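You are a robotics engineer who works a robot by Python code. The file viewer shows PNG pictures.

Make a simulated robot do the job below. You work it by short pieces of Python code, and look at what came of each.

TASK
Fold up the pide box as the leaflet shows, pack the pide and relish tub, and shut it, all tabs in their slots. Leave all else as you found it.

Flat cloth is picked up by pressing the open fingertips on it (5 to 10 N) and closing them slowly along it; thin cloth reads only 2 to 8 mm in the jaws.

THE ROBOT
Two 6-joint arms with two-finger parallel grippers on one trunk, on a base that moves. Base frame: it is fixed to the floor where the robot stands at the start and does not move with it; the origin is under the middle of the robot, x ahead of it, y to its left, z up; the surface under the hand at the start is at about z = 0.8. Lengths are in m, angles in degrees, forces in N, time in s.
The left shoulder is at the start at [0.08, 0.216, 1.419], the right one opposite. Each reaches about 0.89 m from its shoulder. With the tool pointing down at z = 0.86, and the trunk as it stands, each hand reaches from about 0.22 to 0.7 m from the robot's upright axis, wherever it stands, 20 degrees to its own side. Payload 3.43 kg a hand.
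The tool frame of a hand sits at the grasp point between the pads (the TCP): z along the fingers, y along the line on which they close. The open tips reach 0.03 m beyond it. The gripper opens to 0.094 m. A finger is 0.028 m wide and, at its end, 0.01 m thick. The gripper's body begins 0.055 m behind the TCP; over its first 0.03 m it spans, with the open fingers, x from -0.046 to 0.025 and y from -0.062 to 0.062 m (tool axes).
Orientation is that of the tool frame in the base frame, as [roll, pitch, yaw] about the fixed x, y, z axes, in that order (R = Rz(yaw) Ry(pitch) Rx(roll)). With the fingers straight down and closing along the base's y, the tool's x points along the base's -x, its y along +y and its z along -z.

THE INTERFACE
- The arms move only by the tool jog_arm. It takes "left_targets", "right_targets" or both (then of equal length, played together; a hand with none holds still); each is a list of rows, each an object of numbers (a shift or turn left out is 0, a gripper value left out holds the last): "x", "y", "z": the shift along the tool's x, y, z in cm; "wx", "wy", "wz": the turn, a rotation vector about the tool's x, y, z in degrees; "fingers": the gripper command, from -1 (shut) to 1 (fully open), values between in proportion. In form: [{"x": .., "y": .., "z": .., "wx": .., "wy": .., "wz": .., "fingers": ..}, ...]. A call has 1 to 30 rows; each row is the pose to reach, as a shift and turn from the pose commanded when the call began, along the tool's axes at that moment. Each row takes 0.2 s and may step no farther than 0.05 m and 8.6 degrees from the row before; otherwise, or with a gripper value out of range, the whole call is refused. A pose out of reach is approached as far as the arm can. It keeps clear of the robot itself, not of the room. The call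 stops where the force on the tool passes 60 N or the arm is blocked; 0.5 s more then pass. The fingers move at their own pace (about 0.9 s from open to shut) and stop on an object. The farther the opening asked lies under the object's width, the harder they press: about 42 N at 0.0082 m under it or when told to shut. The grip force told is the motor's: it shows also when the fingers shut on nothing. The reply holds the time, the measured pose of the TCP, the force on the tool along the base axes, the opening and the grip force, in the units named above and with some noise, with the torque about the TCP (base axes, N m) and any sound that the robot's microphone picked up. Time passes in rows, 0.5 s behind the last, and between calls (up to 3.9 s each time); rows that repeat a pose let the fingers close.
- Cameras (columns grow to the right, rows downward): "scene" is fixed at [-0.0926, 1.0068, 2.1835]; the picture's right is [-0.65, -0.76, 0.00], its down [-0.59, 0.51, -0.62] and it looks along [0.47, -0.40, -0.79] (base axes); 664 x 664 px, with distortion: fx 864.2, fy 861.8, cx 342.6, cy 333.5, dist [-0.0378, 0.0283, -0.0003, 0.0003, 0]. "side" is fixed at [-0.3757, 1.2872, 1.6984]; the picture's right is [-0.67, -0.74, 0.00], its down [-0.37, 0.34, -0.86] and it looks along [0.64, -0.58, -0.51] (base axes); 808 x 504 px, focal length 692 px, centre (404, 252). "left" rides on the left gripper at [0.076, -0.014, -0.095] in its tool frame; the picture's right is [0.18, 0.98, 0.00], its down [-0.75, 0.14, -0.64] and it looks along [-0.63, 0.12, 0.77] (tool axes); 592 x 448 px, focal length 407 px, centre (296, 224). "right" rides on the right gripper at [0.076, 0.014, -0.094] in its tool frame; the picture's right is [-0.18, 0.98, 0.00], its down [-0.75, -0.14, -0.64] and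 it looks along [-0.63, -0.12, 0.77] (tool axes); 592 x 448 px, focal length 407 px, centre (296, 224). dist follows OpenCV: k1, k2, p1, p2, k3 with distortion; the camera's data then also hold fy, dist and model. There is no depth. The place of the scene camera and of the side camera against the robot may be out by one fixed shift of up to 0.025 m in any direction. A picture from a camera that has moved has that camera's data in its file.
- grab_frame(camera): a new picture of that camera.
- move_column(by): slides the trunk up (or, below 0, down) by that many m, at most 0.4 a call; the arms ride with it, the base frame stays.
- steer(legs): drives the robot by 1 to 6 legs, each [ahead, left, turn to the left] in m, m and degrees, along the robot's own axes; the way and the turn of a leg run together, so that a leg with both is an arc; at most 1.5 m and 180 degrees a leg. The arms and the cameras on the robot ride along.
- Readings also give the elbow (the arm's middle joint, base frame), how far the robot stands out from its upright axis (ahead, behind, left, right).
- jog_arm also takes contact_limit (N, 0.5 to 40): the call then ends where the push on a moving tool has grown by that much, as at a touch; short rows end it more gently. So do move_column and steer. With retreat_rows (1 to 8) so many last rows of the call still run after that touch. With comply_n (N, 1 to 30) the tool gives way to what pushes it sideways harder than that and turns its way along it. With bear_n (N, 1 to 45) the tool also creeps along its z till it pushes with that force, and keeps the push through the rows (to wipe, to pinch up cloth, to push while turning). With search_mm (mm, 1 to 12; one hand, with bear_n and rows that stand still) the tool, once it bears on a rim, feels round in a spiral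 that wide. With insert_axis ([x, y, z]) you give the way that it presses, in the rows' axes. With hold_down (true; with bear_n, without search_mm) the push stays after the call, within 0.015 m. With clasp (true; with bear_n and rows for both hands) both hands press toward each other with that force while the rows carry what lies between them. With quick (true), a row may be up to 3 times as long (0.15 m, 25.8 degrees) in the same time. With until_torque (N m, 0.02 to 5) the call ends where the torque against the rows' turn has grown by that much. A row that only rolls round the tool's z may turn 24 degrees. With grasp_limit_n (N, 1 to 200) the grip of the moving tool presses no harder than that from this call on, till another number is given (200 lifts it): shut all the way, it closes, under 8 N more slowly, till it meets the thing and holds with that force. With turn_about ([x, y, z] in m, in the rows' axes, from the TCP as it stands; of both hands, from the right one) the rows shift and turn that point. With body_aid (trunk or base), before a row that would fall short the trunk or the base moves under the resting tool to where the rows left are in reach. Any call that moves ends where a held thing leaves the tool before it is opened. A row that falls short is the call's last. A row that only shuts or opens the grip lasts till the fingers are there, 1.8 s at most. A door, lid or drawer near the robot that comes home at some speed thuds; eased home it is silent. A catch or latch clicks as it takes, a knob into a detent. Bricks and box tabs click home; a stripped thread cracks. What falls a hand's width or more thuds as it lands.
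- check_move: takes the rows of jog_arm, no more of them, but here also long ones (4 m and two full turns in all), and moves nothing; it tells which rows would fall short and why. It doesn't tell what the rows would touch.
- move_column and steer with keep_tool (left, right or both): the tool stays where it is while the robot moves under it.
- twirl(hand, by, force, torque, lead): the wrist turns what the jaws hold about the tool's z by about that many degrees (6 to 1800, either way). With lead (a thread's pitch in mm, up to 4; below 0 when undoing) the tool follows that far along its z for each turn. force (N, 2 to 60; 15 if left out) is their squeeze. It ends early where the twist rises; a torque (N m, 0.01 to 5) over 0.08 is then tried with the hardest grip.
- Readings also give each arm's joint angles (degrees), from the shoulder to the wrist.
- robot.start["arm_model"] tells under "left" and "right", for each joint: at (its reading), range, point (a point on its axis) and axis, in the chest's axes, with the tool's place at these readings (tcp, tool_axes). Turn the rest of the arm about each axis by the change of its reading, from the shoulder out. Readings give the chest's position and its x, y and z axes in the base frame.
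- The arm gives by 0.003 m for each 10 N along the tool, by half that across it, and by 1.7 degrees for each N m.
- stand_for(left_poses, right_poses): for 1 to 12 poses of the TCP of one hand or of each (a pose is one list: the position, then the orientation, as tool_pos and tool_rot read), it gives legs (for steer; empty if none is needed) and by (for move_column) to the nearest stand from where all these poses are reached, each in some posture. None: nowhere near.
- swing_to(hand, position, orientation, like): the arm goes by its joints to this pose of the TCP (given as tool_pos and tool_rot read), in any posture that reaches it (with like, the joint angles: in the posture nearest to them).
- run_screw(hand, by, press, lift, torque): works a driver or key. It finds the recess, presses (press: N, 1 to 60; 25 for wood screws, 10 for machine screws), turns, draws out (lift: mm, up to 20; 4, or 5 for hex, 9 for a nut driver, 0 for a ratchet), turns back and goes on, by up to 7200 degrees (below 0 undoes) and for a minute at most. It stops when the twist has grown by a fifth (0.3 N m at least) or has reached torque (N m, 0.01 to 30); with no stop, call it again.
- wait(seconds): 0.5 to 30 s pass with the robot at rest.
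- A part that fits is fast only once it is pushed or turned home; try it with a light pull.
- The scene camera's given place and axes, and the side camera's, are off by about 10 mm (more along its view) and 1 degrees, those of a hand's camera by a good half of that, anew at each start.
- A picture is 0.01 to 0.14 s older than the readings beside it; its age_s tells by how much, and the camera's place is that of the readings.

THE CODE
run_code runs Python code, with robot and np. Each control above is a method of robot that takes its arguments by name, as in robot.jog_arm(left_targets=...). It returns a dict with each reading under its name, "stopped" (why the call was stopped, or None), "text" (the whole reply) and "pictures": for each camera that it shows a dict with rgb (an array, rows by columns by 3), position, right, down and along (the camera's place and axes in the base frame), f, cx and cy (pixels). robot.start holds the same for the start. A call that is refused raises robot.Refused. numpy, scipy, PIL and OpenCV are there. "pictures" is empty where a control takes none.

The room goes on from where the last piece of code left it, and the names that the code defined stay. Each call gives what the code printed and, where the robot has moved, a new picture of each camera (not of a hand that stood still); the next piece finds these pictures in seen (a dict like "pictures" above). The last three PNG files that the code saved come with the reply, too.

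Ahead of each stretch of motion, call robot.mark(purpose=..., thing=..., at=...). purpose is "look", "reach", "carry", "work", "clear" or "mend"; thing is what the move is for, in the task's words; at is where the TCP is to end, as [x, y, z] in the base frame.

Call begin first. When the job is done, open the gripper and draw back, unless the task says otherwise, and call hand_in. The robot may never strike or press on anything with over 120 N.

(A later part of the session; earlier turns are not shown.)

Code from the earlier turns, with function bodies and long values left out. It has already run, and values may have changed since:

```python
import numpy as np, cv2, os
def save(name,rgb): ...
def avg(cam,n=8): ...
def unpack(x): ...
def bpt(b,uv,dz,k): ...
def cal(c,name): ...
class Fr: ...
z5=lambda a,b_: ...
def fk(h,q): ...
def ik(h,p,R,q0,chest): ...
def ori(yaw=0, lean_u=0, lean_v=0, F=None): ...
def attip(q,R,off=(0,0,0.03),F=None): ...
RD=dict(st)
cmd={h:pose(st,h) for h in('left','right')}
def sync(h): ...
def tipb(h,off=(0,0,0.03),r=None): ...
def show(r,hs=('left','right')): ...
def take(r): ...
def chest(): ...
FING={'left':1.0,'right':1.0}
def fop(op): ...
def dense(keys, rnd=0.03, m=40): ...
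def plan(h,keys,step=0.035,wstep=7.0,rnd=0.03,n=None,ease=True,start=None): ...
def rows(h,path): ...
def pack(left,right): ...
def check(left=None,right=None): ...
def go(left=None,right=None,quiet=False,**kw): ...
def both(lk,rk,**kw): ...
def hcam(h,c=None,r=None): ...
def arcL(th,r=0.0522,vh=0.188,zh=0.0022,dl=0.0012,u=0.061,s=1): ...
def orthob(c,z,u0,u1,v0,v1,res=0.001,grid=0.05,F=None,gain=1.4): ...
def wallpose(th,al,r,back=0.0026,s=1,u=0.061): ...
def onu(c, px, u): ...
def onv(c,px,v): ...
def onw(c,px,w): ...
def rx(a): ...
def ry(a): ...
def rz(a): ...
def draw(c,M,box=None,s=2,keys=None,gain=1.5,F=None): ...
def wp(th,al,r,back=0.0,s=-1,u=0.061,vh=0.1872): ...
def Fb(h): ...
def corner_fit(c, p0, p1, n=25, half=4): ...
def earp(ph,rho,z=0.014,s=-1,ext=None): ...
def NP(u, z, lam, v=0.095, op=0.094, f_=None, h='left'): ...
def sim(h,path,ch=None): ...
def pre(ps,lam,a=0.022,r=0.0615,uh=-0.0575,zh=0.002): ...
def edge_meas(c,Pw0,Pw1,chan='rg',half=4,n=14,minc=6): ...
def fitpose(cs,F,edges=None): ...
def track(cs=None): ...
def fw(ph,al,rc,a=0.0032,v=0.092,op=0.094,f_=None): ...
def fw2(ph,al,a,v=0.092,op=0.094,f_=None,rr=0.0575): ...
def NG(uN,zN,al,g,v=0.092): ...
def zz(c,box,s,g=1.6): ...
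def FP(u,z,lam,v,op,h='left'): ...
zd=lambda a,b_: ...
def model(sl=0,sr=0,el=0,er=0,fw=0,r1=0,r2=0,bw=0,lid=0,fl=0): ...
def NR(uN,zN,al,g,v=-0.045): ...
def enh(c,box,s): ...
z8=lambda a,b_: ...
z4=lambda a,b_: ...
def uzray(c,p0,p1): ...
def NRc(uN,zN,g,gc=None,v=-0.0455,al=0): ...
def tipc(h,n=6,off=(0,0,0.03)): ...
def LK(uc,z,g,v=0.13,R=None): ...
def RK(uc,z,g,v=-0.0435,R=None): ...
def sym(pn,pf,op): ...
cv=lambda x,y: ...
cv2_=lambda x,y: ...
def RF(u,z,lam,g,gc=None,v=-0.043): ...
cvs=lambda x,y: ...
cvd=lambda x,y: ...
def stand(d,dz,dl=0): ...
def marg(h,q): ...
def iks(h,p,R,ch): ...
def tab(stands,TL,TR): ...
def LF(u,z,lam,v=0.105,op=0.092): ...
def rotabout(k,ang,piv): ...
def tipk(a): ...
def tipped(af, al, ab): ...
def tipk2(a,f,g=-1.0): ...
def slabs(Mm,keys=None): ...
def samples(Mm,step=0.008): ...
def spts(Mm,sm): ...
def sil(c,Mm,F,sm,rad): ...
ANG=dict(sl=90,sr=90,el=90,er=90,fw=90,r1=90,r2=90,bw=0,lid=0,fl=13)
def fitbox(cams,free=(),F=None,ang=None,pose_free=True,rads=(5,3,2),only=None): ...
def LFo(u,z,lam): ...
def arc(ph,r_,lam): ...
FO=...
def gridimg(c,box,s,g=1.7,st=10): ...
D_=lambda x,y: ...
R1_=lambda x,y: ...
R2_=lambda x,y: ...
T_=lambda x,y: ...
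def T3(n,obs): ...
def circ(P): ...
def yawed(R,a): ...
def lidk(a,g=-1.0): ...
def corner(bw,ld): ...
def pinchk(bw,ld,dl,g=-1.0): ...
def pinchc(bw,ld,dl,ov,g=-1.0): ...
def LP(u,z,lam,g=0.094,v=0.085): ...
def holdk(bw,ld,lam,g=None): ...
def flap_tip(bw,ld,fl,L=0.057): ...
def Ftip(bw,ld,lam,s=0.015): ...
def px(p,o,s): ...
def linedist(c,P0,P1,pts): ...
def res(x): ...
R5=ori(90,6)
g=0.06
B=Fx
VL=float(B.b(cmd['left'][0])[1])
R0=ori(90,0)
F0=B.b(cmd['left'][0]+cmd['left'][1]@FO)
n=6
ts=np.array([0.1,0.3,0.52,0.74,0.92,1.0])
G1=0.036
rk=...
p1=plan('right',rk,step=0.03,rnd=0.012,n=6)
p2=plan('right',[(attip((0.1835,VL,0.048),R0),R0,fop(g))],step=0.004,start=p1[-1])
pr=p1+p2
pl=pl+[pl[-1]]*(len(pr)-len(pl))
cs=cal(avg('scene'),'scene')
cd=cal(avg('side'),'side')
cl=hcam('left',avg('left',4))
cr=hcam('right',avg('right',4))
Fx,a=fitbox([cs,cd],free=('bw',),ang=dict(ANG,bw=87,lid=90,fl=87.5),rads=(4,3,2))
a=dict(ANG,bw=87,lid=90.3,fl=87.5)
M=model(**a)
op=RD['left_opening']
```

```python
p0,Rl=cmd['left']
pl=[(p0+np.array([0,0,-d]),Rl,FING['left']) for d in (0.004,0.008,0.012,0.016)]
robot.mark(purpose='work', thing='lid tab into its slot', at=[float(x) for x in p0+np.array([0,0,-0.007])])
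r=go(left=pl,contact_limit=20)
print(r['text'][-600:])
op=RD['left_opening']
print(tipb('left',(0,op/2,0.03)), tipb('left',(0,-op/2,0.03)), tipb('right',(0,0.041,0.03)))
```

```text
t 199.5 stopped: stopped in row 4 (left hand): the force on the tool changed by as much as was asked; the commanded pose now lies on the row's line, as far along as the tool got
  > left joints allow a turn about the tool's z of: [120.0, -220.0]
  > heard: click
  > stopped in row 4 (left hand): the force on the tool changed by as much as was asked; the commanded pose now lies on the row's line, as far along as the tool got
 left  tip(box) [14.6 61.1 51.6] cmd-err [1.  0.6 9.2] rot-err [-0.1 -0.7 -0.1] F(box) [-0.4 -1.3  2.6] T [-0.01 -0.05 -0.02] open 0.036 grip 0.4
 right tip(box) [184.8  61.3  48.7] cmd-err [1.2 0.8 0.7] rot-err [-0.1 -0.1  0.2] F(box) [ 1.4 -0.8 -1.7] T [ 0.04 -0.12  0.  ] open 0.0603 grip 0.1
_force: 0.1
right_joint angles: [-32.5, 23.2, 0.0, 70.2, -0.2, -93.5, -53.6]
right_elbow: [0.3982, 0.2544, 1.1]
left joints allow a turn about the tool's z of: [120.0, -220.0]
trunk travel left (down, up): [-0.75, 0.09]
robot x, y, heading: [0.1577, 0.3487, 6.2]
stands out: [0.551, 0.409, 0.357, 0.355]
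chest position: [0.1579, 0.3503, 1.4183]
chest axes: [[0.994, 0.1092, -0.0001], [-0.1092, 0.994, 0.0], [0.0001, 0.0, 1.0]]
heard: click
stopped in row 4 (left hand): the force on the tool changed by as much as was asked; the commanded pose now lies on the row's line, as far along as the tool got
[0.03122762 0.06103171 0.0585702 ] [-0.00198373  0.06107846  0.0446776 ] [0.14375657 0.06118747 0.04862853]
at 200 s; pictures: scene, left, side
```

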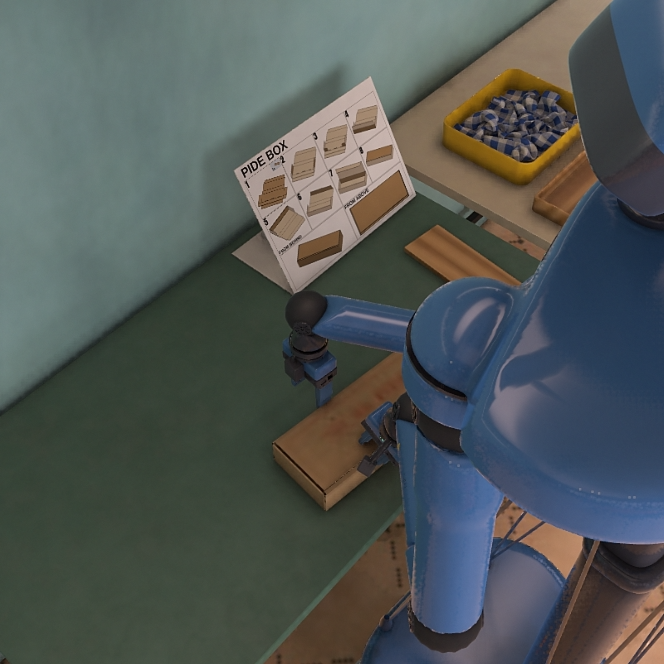

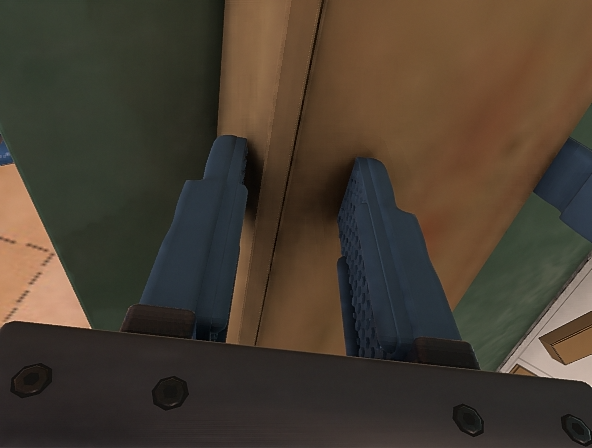

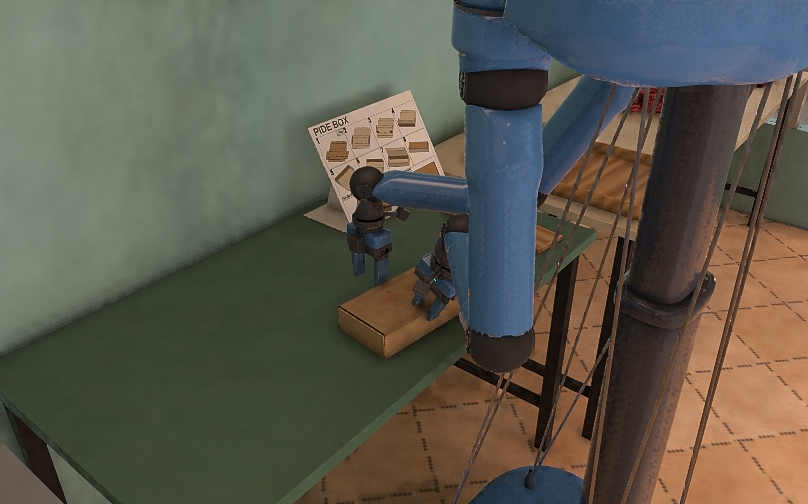

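```python
pL,RL_=cmd['left']; pR,RR_=cmd['right']
bv=lambda *d: B.R@np.array(d,float)
R12=ori(90,12)
lk=[(pL+bv(-0.005,0,0.022),RL_,fop(0.05)),(pL+bv(-0.02,0.06,0.14),RL_,1.0)]
rk=[(pR+bv(0.010,0,0.022),RR_,fop(0.06)),(pR+bv(-0.01,-0.03,0.09),ori(90,6),fop(0.08)),(pR+bv(-0.05,-0.12,0.15),R12,1.0)]
pl,pr=both(lk,rk,step=0.035,rnd=0.015)
for p_,q_ in zip(pl,pr): print(np.round(B.b(p_[0]+p_[1]@np.array([0,0,0.03])),4),round(p_[2],2),np.round(B.b(q_[0]+q_[1]@np.array([0,0,0.03])),4),round(q_[2],2))
c=check(left=pl,right=pr)
if 'every row is in reach' in c['text']:
    robot.mark(purpose='clear', thing='pide box', at=[float(x) for x in pl[-1][0]])
    r=go(left=pl,right=pr)
    cs=cal(avg('scene'),'scene'); cd=cal(avg('side'),'side'); cl=hcam('left',avg('left',4)); cr=hcam('right',avg('right',4))
    Fx,a=fitbox([cs,cd],free=('bw',),ang=dict(ANG,bw=89,lid=91,fl=89),rads=(4,3,2)); print(a)
    save('a.png',zz(cs,(250,320,450,520),4,1.6))
    save('b.png',zz(cd,(315,230,535,370),4,1.6))
```

```text
[0.0121 0.0611 0.0627] -0.08 [0.1898 0.0604 0.0623] 0.28
[0.0083 0.0665 0.0842] 0.15 [0.1882 0.0511 0.0914] 0.41
[0.0057 0.0766 0.1043] 0.31 [0.1814 0.0389 0.1191] 0.58
[0.0032 0.0868 0.1244] 0.47 [0.1733 0.0223 0.1435] 0.73
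[0.0006 0.0971 0.1444] 0.63 [ 0.1633 -0.0021  0.1601] 0.81
[-0.0019  0.1073  0.1645] 0.78 [ 0.1533 -0.0265  0.1765] 0.89
[-0.0045  0.1175  0.1846] 0.94 [ 0.1432 -0.0509  0.1929] 0.97
[-0.0054  0.1211  0.1916] 1.0 [ 0.1397 -0.0594  0.1987] 1.0
right hand would fall short: row 7, 8 (row 7: joint 5 at its end (1 is at the shoulder); short by 0.012 m and 0.0 degrees; the last pose is in reach with the trunk moved by 0.05 m; with body_aid the robot looks for a place from which the rows are in reach)
at 200 s; pictures: scene, side
```

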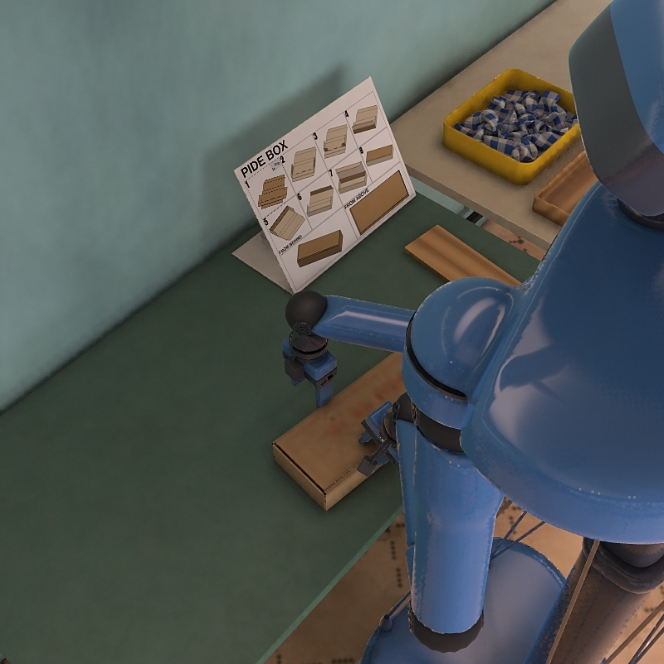

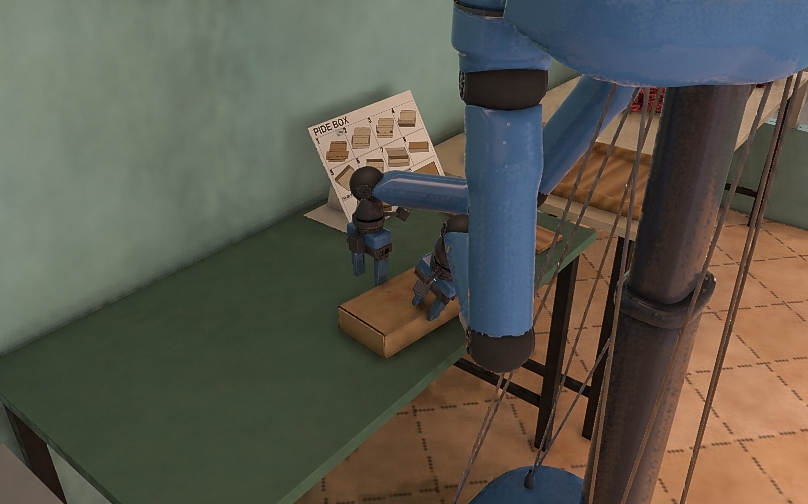

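```python
rk=[(pR+bv(0.010,0,0.022),RR_,fop(0.06)),(pR+bv(-0.01,-0.03,0.09),ori(90,10),fop(0.08)),(pR+bv(-0.05,-0.12,0.14),ori(90,22),1.0)]
pl,pr=both(lk,rk,step=0.035,rnd=0.015)
c=check(left=pl,right=pr)
if 'every row is in reach' in c['text']:
    robot.mark(purpose='clear', thing='pide box', at=[float(x) for x in pl[-1][0]])
    r=go(left=pl,right=pr)
    cs=cal(avg('scene'),'scene'); cd=cal(avg('side'),'side'); cl=hcam('left',avg('left',4)); cr=hcam('right',avg('right',4))
    Fx,a=fitbox([cs,cd],free=('bw',),ang=dict(ANG,bw=89,lid=91,fl=89),rads=(4,3,2)); print(a)
    save('a.png',zz(cs,(250,320,450,520),4,1.6))
    save('b.png',zz(cd,(315,230,535,370),4,1.6))
```

```text
every row is in reach
t 201.6 stopped: None
  > left joints allow a turn about the tool's z of: [100.0, -240.0]
  > right joints allow a turn about the tool's z of: [230.0, -110.0]
 left  tip(box) [ -3.3 119.1 189.1] cmd-err [ 2.4 -1.9 -2.4] rot-err [-0.1  0.8  0.2] F(box) [ 0.3 -0.6  0. ] T [-0.02  0.01  0.01] open 0.0919 grip 0.0
 right tip(box) [143.9 -61.7 189.9] cmd-err [-0.9 -2.2 -0.3] rot-err [-0.1 -0.1 -0.1] F(box) [-0.2 -0.2  0.6] T [ 0.    0.01 -0.03] open 0.0933 grip 0.0
fit [ 0.2   0.96  0.08 39.13] ('bw',) [49, 82] rms 0.34
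{'sl': 90, 'sr': 90, 'el': 90, 'er': 90, 'fw': 90, 'r1': 90, 'r2': 90, 'bw': np.float64(39.13474255362577), 'lid': 91, 'fl': 89}
at 202 s; pictures: scene, right, left, side, a.png, b.png
```

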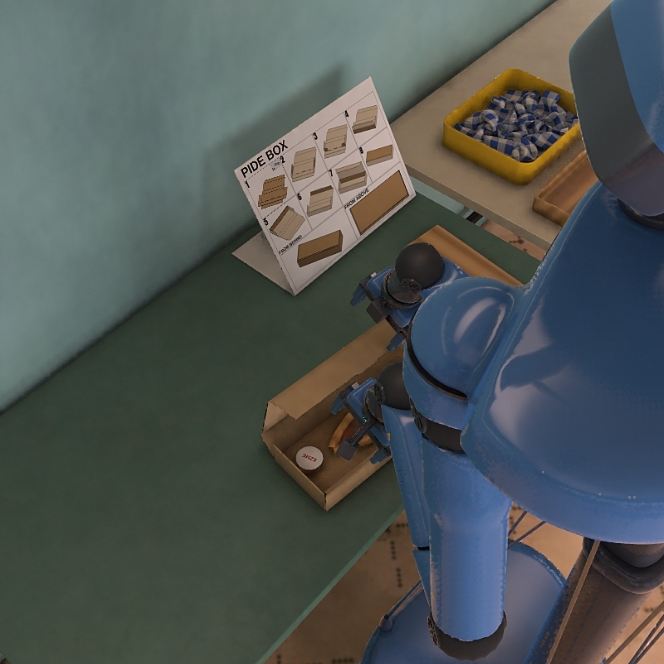

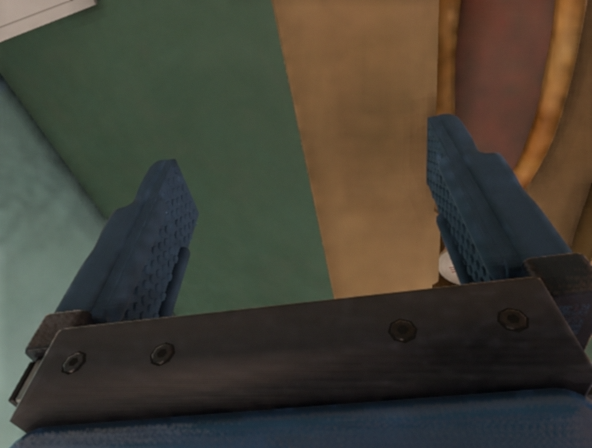

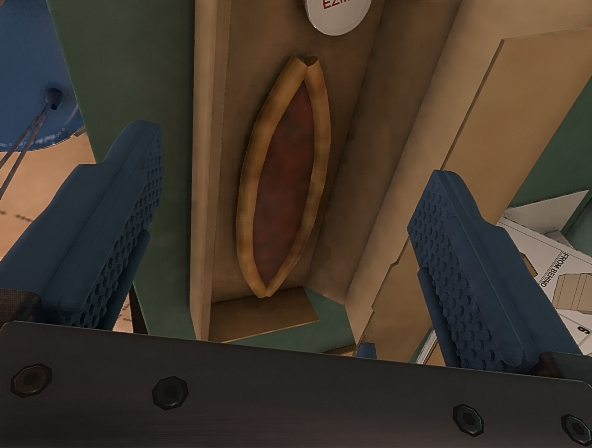

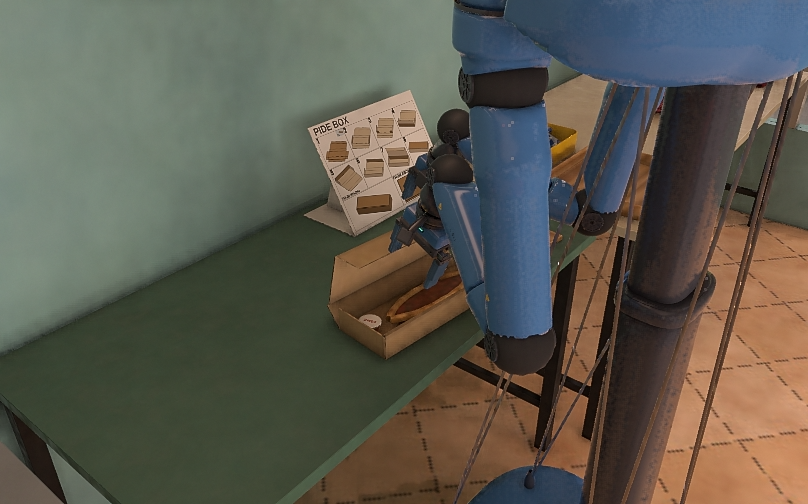

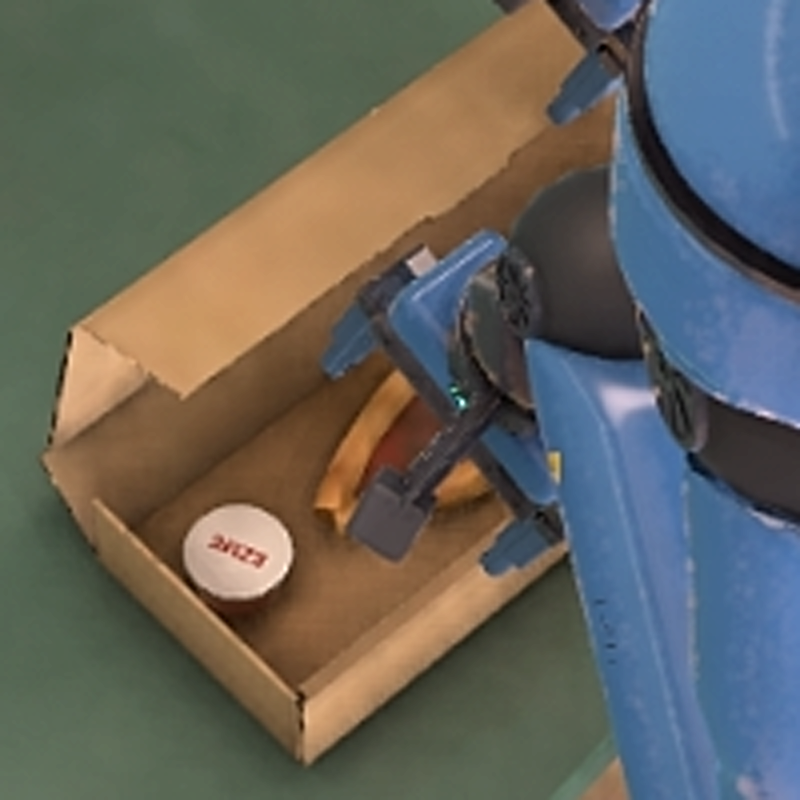

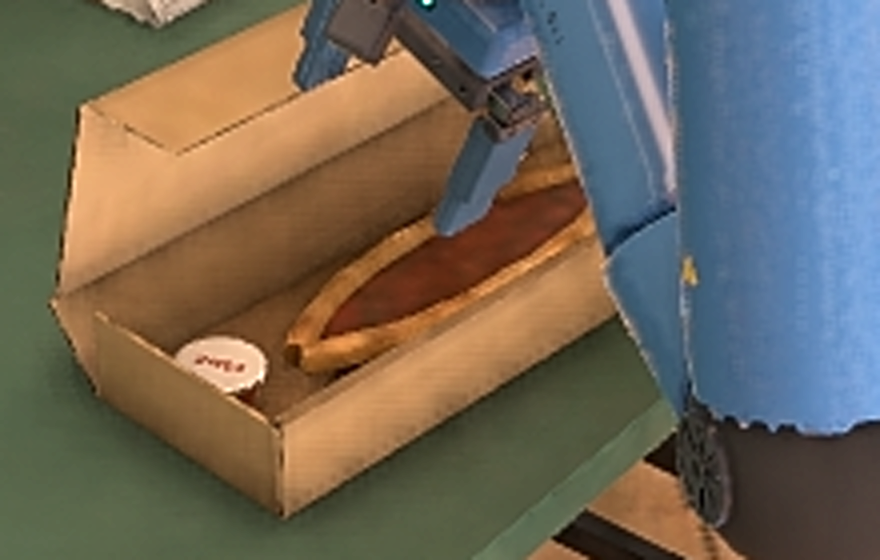

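```python
import os,glob
print(os.getcwd(), sorted(glob.glob('*.png')))
cs=cal(avg('scene'),'scene'); cd=cal(avg('side'),'side'); cl=hcam('left',avg('left',8)); cr=hcam('right',avg('right',8))
Fx,a=fitbox([cs,cd],free=('bw','lid'),ang=dict(ANG,bw=48,lid=50,fl=86),rads=(6,4,3,2)); print(a)
M=model(**a)
save('a.png',draw(cd,M,(310,210,550,380),4,F=Fx))
save('b.png',draw(cl,M,None,1.8,F=Fx,keys=('rim','lid','flap','inner')))
save('c.png',zz(cl,(150,0,450,380),3,2.2))
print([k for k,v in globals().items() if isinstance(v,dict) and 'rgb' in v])
```

```text
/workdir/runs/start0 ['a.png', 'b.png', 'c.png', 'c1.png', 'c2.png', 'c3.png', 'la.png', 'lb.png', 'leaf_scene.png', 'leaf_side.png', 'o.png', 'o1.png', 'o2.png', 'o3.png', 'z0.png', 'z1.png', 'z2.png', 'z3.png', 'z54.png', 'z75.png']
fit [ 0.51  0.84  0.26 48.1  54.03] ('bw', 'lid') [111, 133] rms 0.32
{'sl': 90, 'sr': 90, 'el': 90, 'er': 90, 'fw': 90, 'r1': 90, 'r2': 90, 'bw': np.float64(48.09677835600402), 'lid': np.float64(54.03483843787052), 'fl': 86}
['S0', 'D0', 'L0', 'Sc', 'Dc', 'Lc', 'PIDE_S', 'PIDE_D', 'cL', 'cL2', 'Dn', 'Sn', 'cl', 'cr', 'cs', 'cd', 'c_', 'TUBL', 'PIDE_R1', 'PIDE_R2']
at 202 s; pictures: a.png, b.png, c.png
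```

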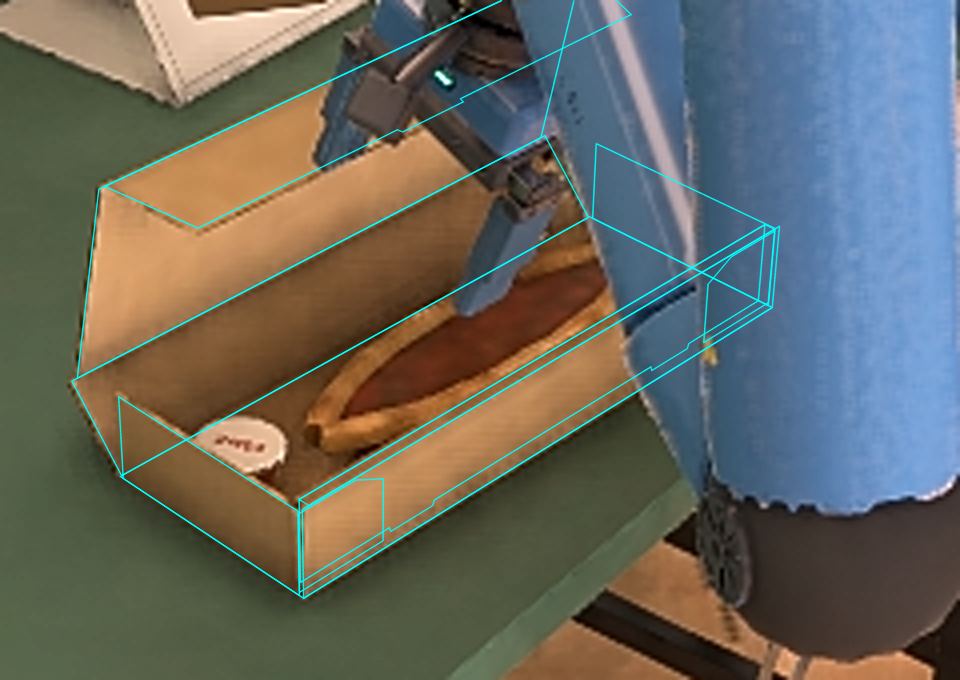

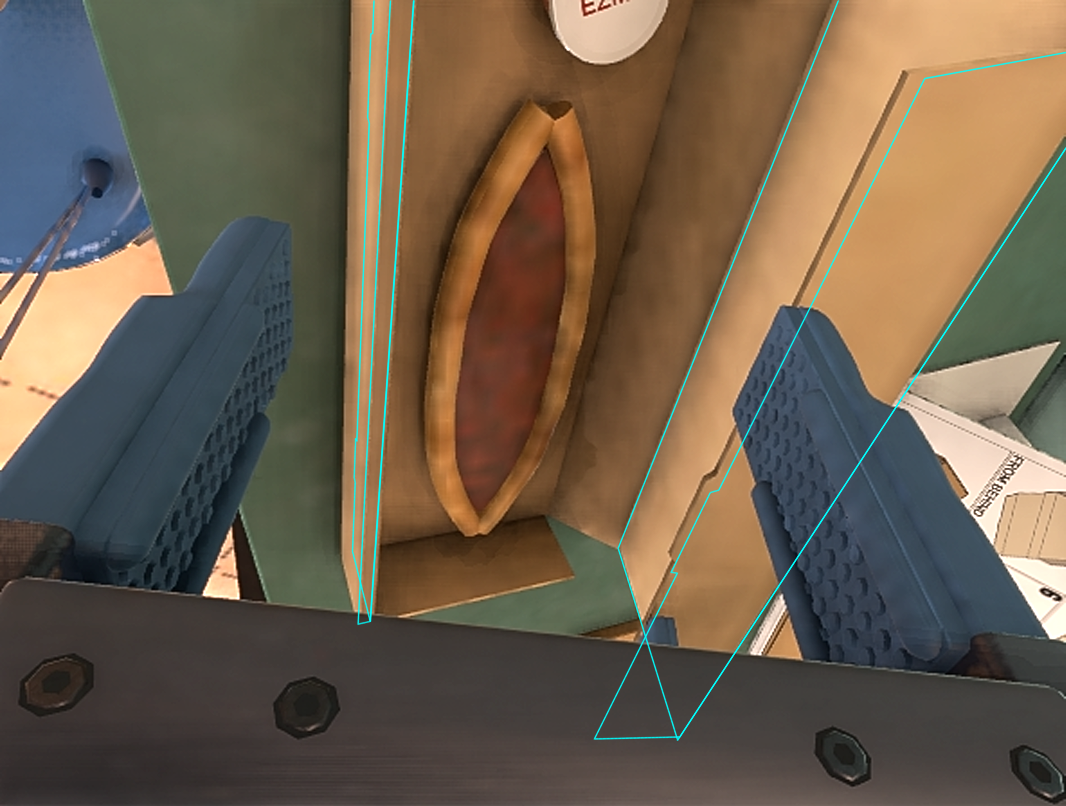

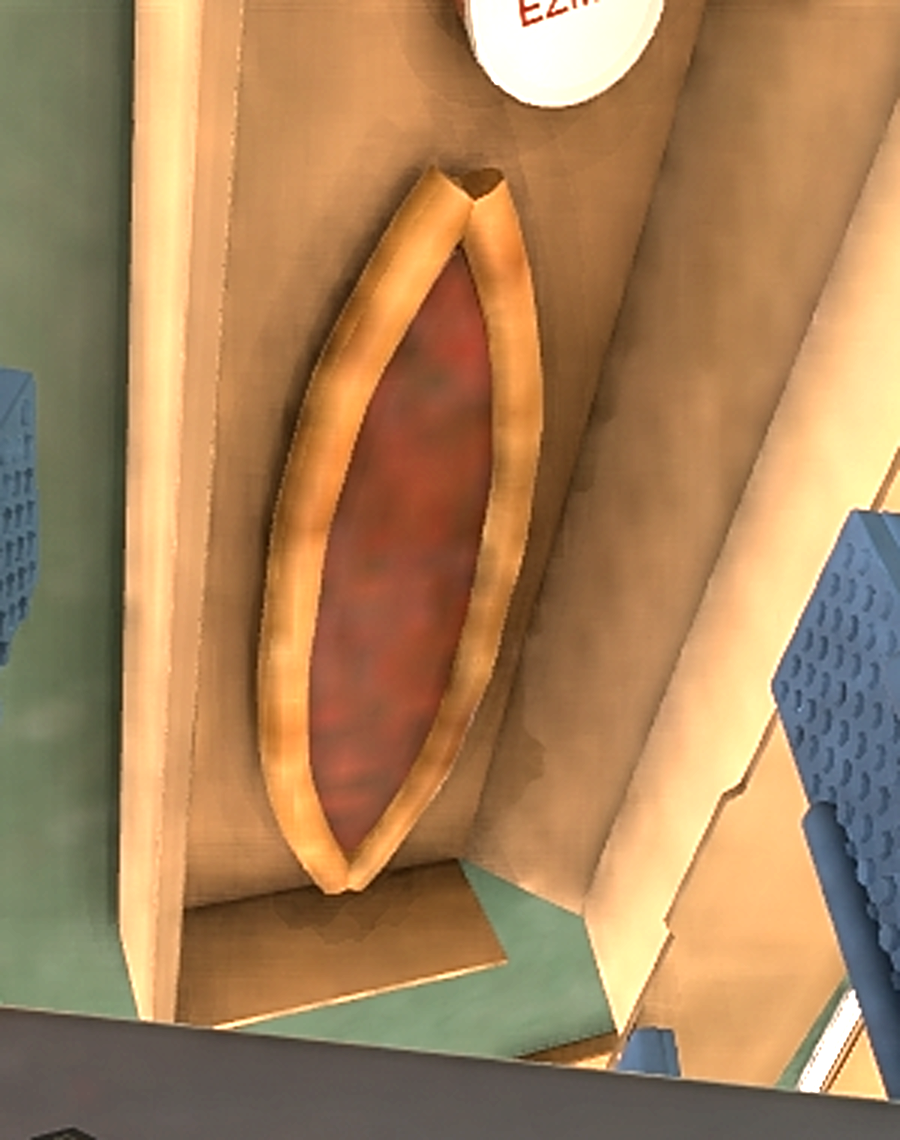

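View /workdir/runs/start0/leaf_scene.png

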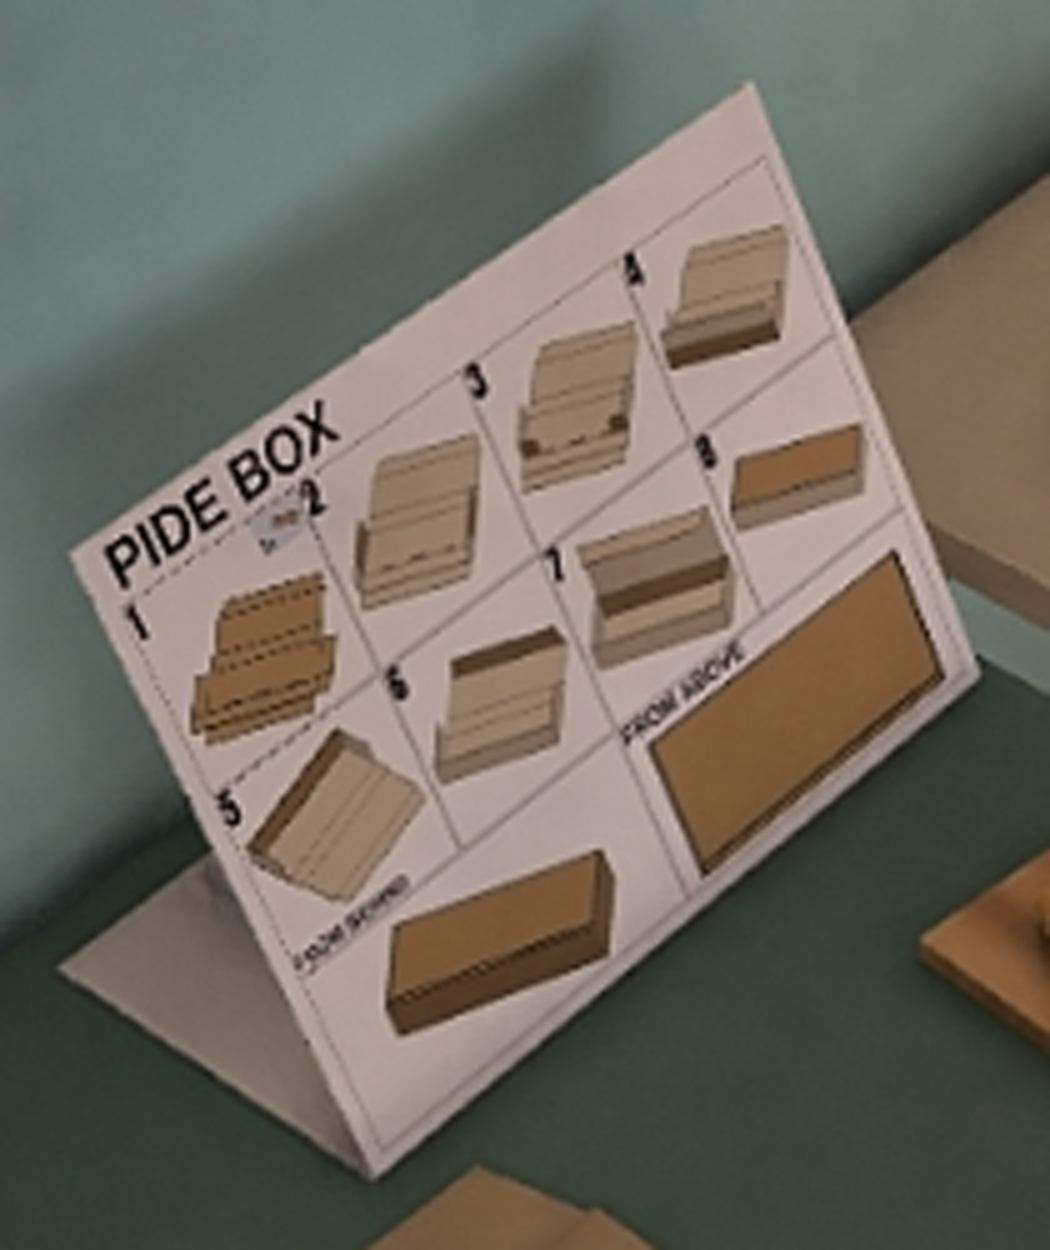

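View /workdir/runs/start0/la.png

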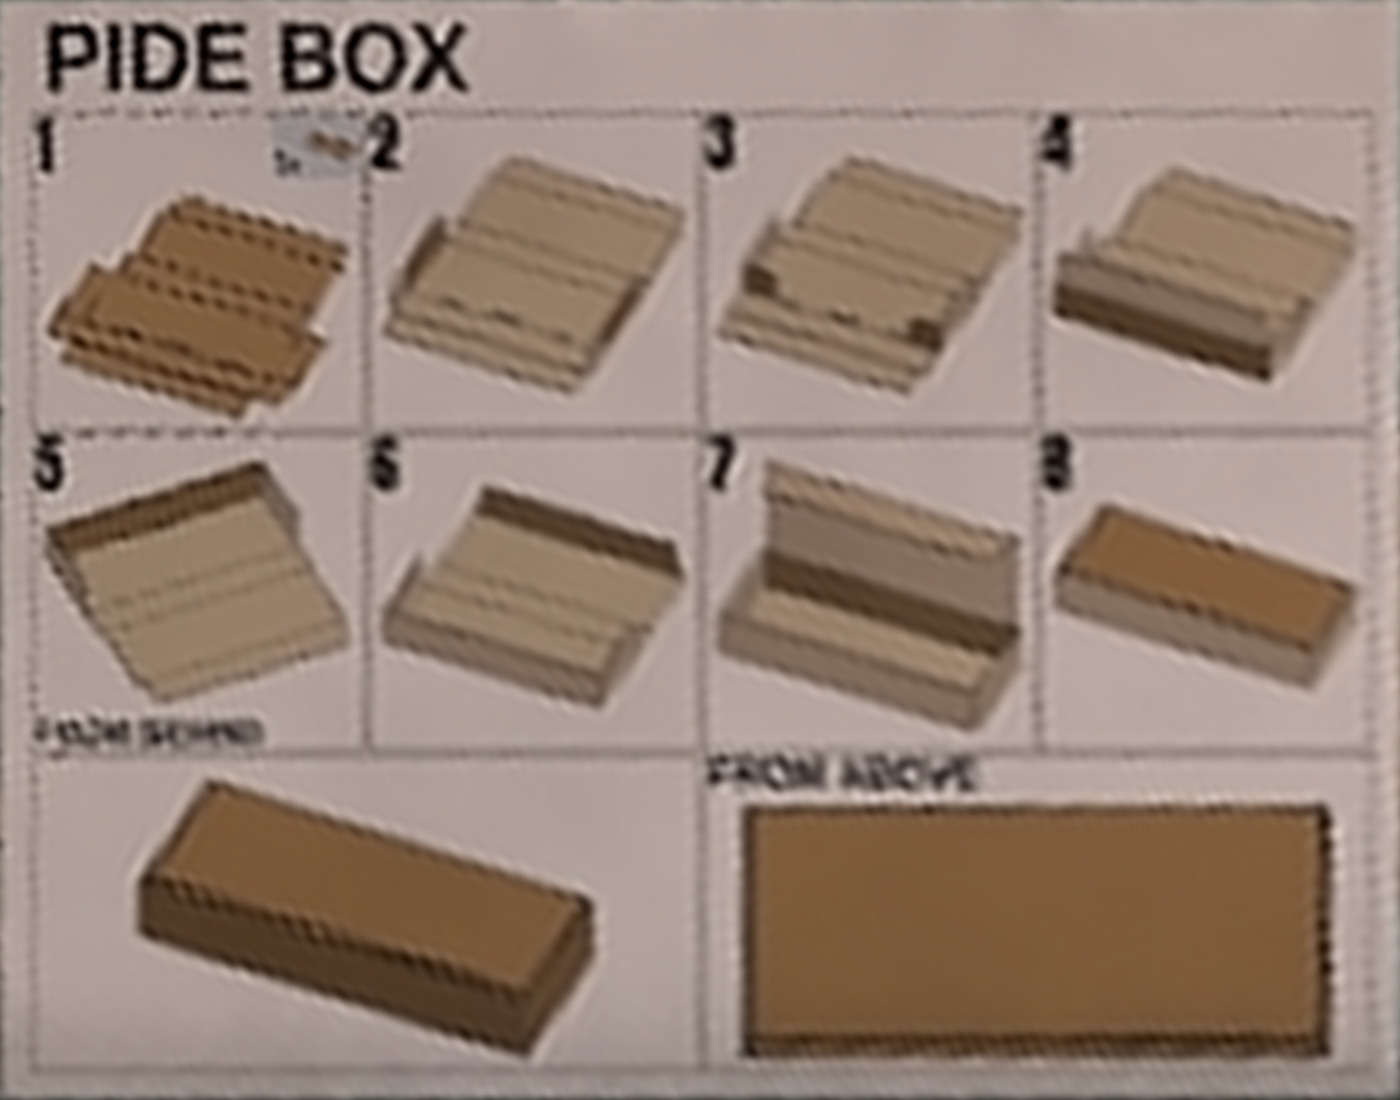

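View /workdir/runs/start0/lb.png

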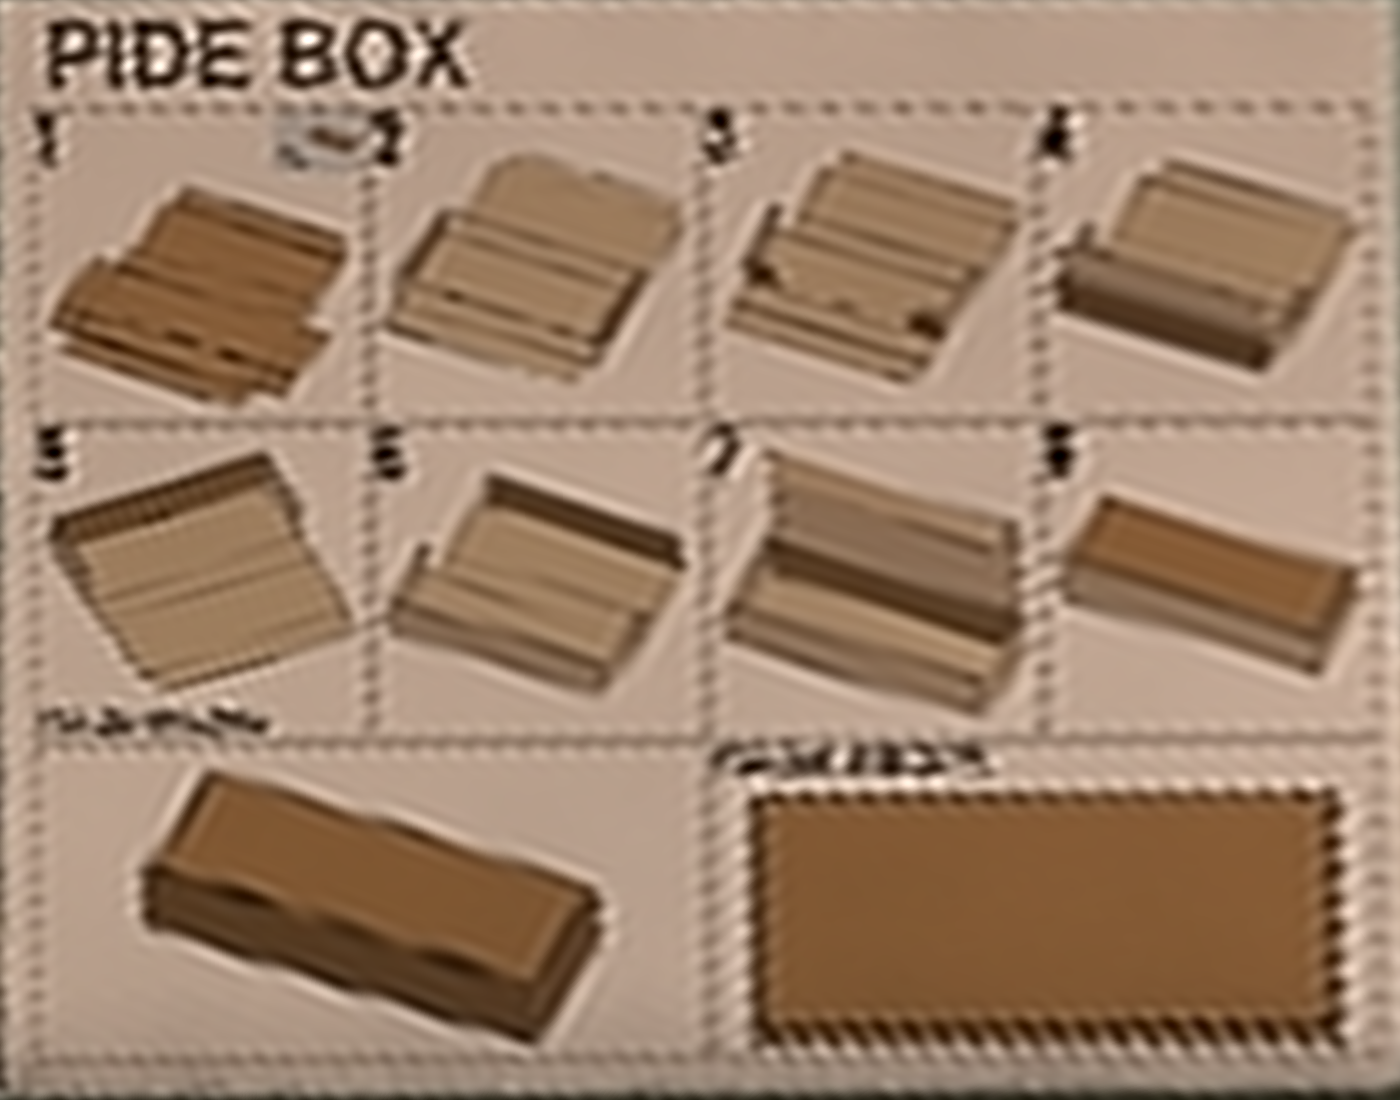

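```python
B=Fx
print(tipb('right',(0,-0.047,0.03)), tipb('right',(0,0.047,0.03)), tipb('left',FO))
print(corner(a['bw'],a['lid']),flap_tip(a['bw'],a['lid'],87))
save('a.png',draw(cr,model(**dict(a,fl=87.5)),None,1.6,F=Fx,keys=('lid','flap')))
VR=-0.027; S_=0.016
way=[(48,54,23),(52,64,25),(57,74,25),(63,83,25)]
rk=[RF(0.174,0.205,22,0.094,v=-0.055),RF(0.170,0.163,22,0.094,v=VR)]+[RF(*Ftip(*w,s=S_),w[2],0.094,v=VR) for w in way]
pr=plan('right',rk,step=0.022,rnd=0.008)
for q_ in pr: print(np.round(B.b(q_[0]+q_[1]@np.array([0,-0.047,0.03])),4),np.round(B.b(q_[0]+q_[1]@np.array([0,0.047,0.03])),4))
_=check(right=pr)
```

```text
[ 0.18662379 -0.06343311  0.2075867 ] [ 0.09953159 -0.06292018  0.17222167] [0.0403033  0.11820372 0.2065954 ]
[0.14958558 0.         0.17344797] [0.09330798 0.         0.1644019 ]
[ 0.1787 -0.057   0.2058] [ 0.0916 -0.0569  0.1706]
[ 0.1727 -0.0461  0.1916] [ 0.0856 -0.0461  0.1564]
[ 0.1712 -0.0352  0.1753] [ 0.084  -0.0352  0.1401]
[ 0.1639 -0.027   0.1612] [ 0.0771 -0.027   0.1252]
[ 0.1453 -0.027   0.1565] [ 0.0593 -0.027   0.1186]
[ 0.1265 -0.027   0.1519] [ 0.0412 -0.027   0.1125]
[ 0.1084 -0.027   0.1443] [ 0.0232 -0.027   0.1046]
[ 0.0911 -0.027   0.135 ] [ 0.0059 -0.027   0.0953]
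[ 0.0754 -0.027   0.1231] [-0.0098 -0.027   0.0834]
[ 0.0699 -0.027   0.1189] [-0.0153 -0.027   0.0792]
every row is in reach
at 202 s; pictures: scene, side, a.png
```

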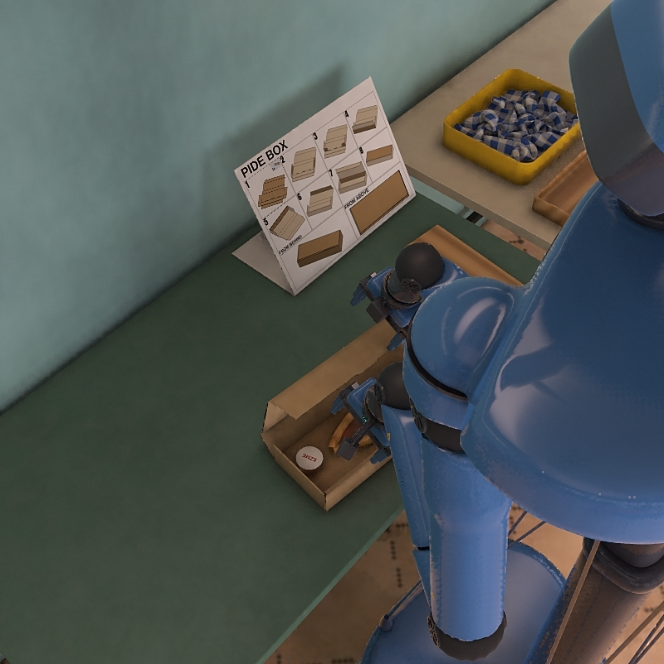

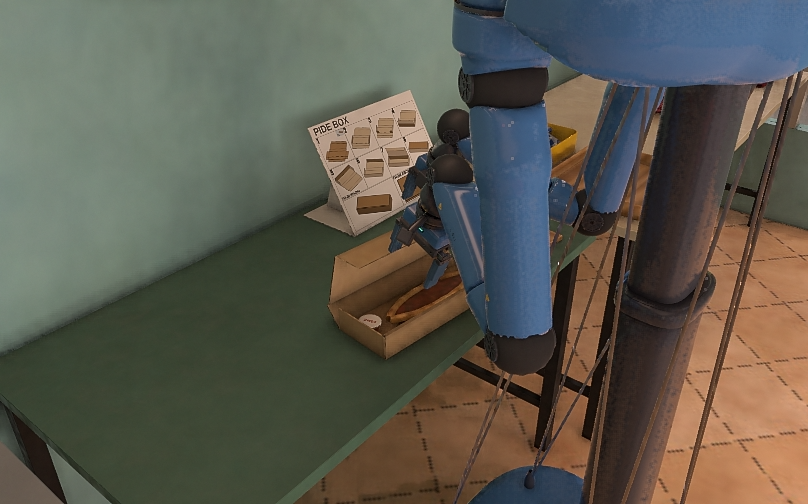

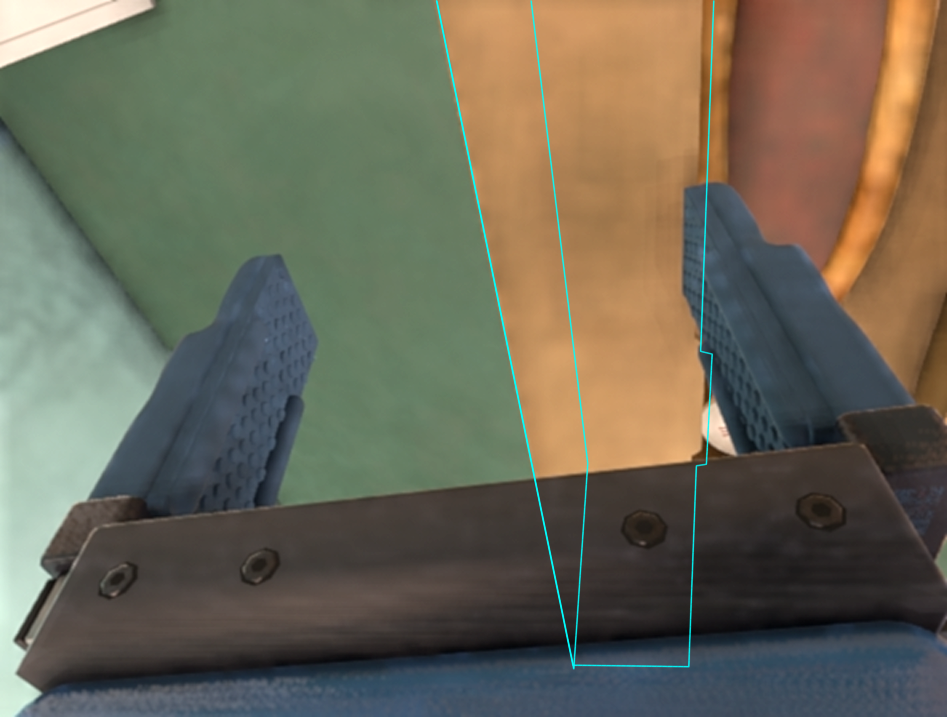

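```python
robot.mark(purpose='mend', thing='lid of the pide box', at=[float(x) for x in pr[-1][0]])
r=go(right=pr)
def cams4():
    global cs,cd,cl,cr
    cs=cal(avg('scene'),'scene'); cd=cal(avg('side'),'side'); cl=hcam('left',avg('left',4)); cr=hcam('right',avg('right',4))
cams4()
Fx,a=fitbox([cs,cd],free=('bw',),ang=dict(ANG,bw=68,lid=78,fl=87.5),rads=(5,3,2)); print(a)
bw=a['bw']; Ft=tipb('right',(0,-0.047,0.03))
from scipy.optimize import brentq
def lidfrom(bw,Ft,lo=40,hi=120):
    f=lambda ld:((Ft-corner(bw,ld))@[np.sin(np.radians(bw+ld)),0,-np.cos(np.radians(bw+ld))]-0.0017)
    return brentq(f,lo,hi)
ld=lidfrom(bw,Ft); a=dict(ANG,bw=bw,lid=ld,fl=87); M=model(**a)
print(bw,ld,corner(bw,ld),flap_tip(bw,ld,87),Ft)
save('b.png',draw(cd,M,(300,200,540,380),4,F=Fx,keys=('rim','flap','lid','back','front')))
save('c.png',draw(cl,M,None,1.5,F=Fx,keys=('rim','flap','lid')))
save('a.png',draw(cr,M,None,1.5,F=Fx,keys=('rim','flap','lid')))
```

```text
t 203.9 stopped: None
  > right joints allow a turn about the tool's z of: [210.0, -130.0]
 left  tip(box) [ -3.5 118.3 188.9] cmd-err [ 2.2 -1.9 -2.6] rot-err [0.  0.8 0.2] F(box) [-0.  -0.6  0.6] T [-0.   -0.01  0.02] open 0.0919 grip 0.0
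 right tip(box) [ 28.5 -25.4  99.8] cmd-err [1.1 1.7 0.7] rot-err [-0.2 -0.3 -0.2] F(box) [ 0.1 -0.5  0.9] T [ 0.03 -0.02 -0.02] open 0.0933 grip 0.4
fit [-1.700e-01  1.700e-01 -6.000e-02  6.533e+01] ('bw',) [134, 135] rms 0.27
{'sl': 90, 'sr': 90, 'el': 90, 'er': 90, 'fw': 90, 'r1': 90, 'r2': 90, 'bw': np.float64(65.32940269339626), 'lid': 78, 'fl': 87.5}
65.32940269339626 79.78752596567152 [0.0547202  0.         0.12913021] [0.01971924 0.         0.08414208] [ 0.07098478 -0.02548883  0.11986339]
at 204 s; pictures: scene, right, side, b.png, c.png, a.png
```

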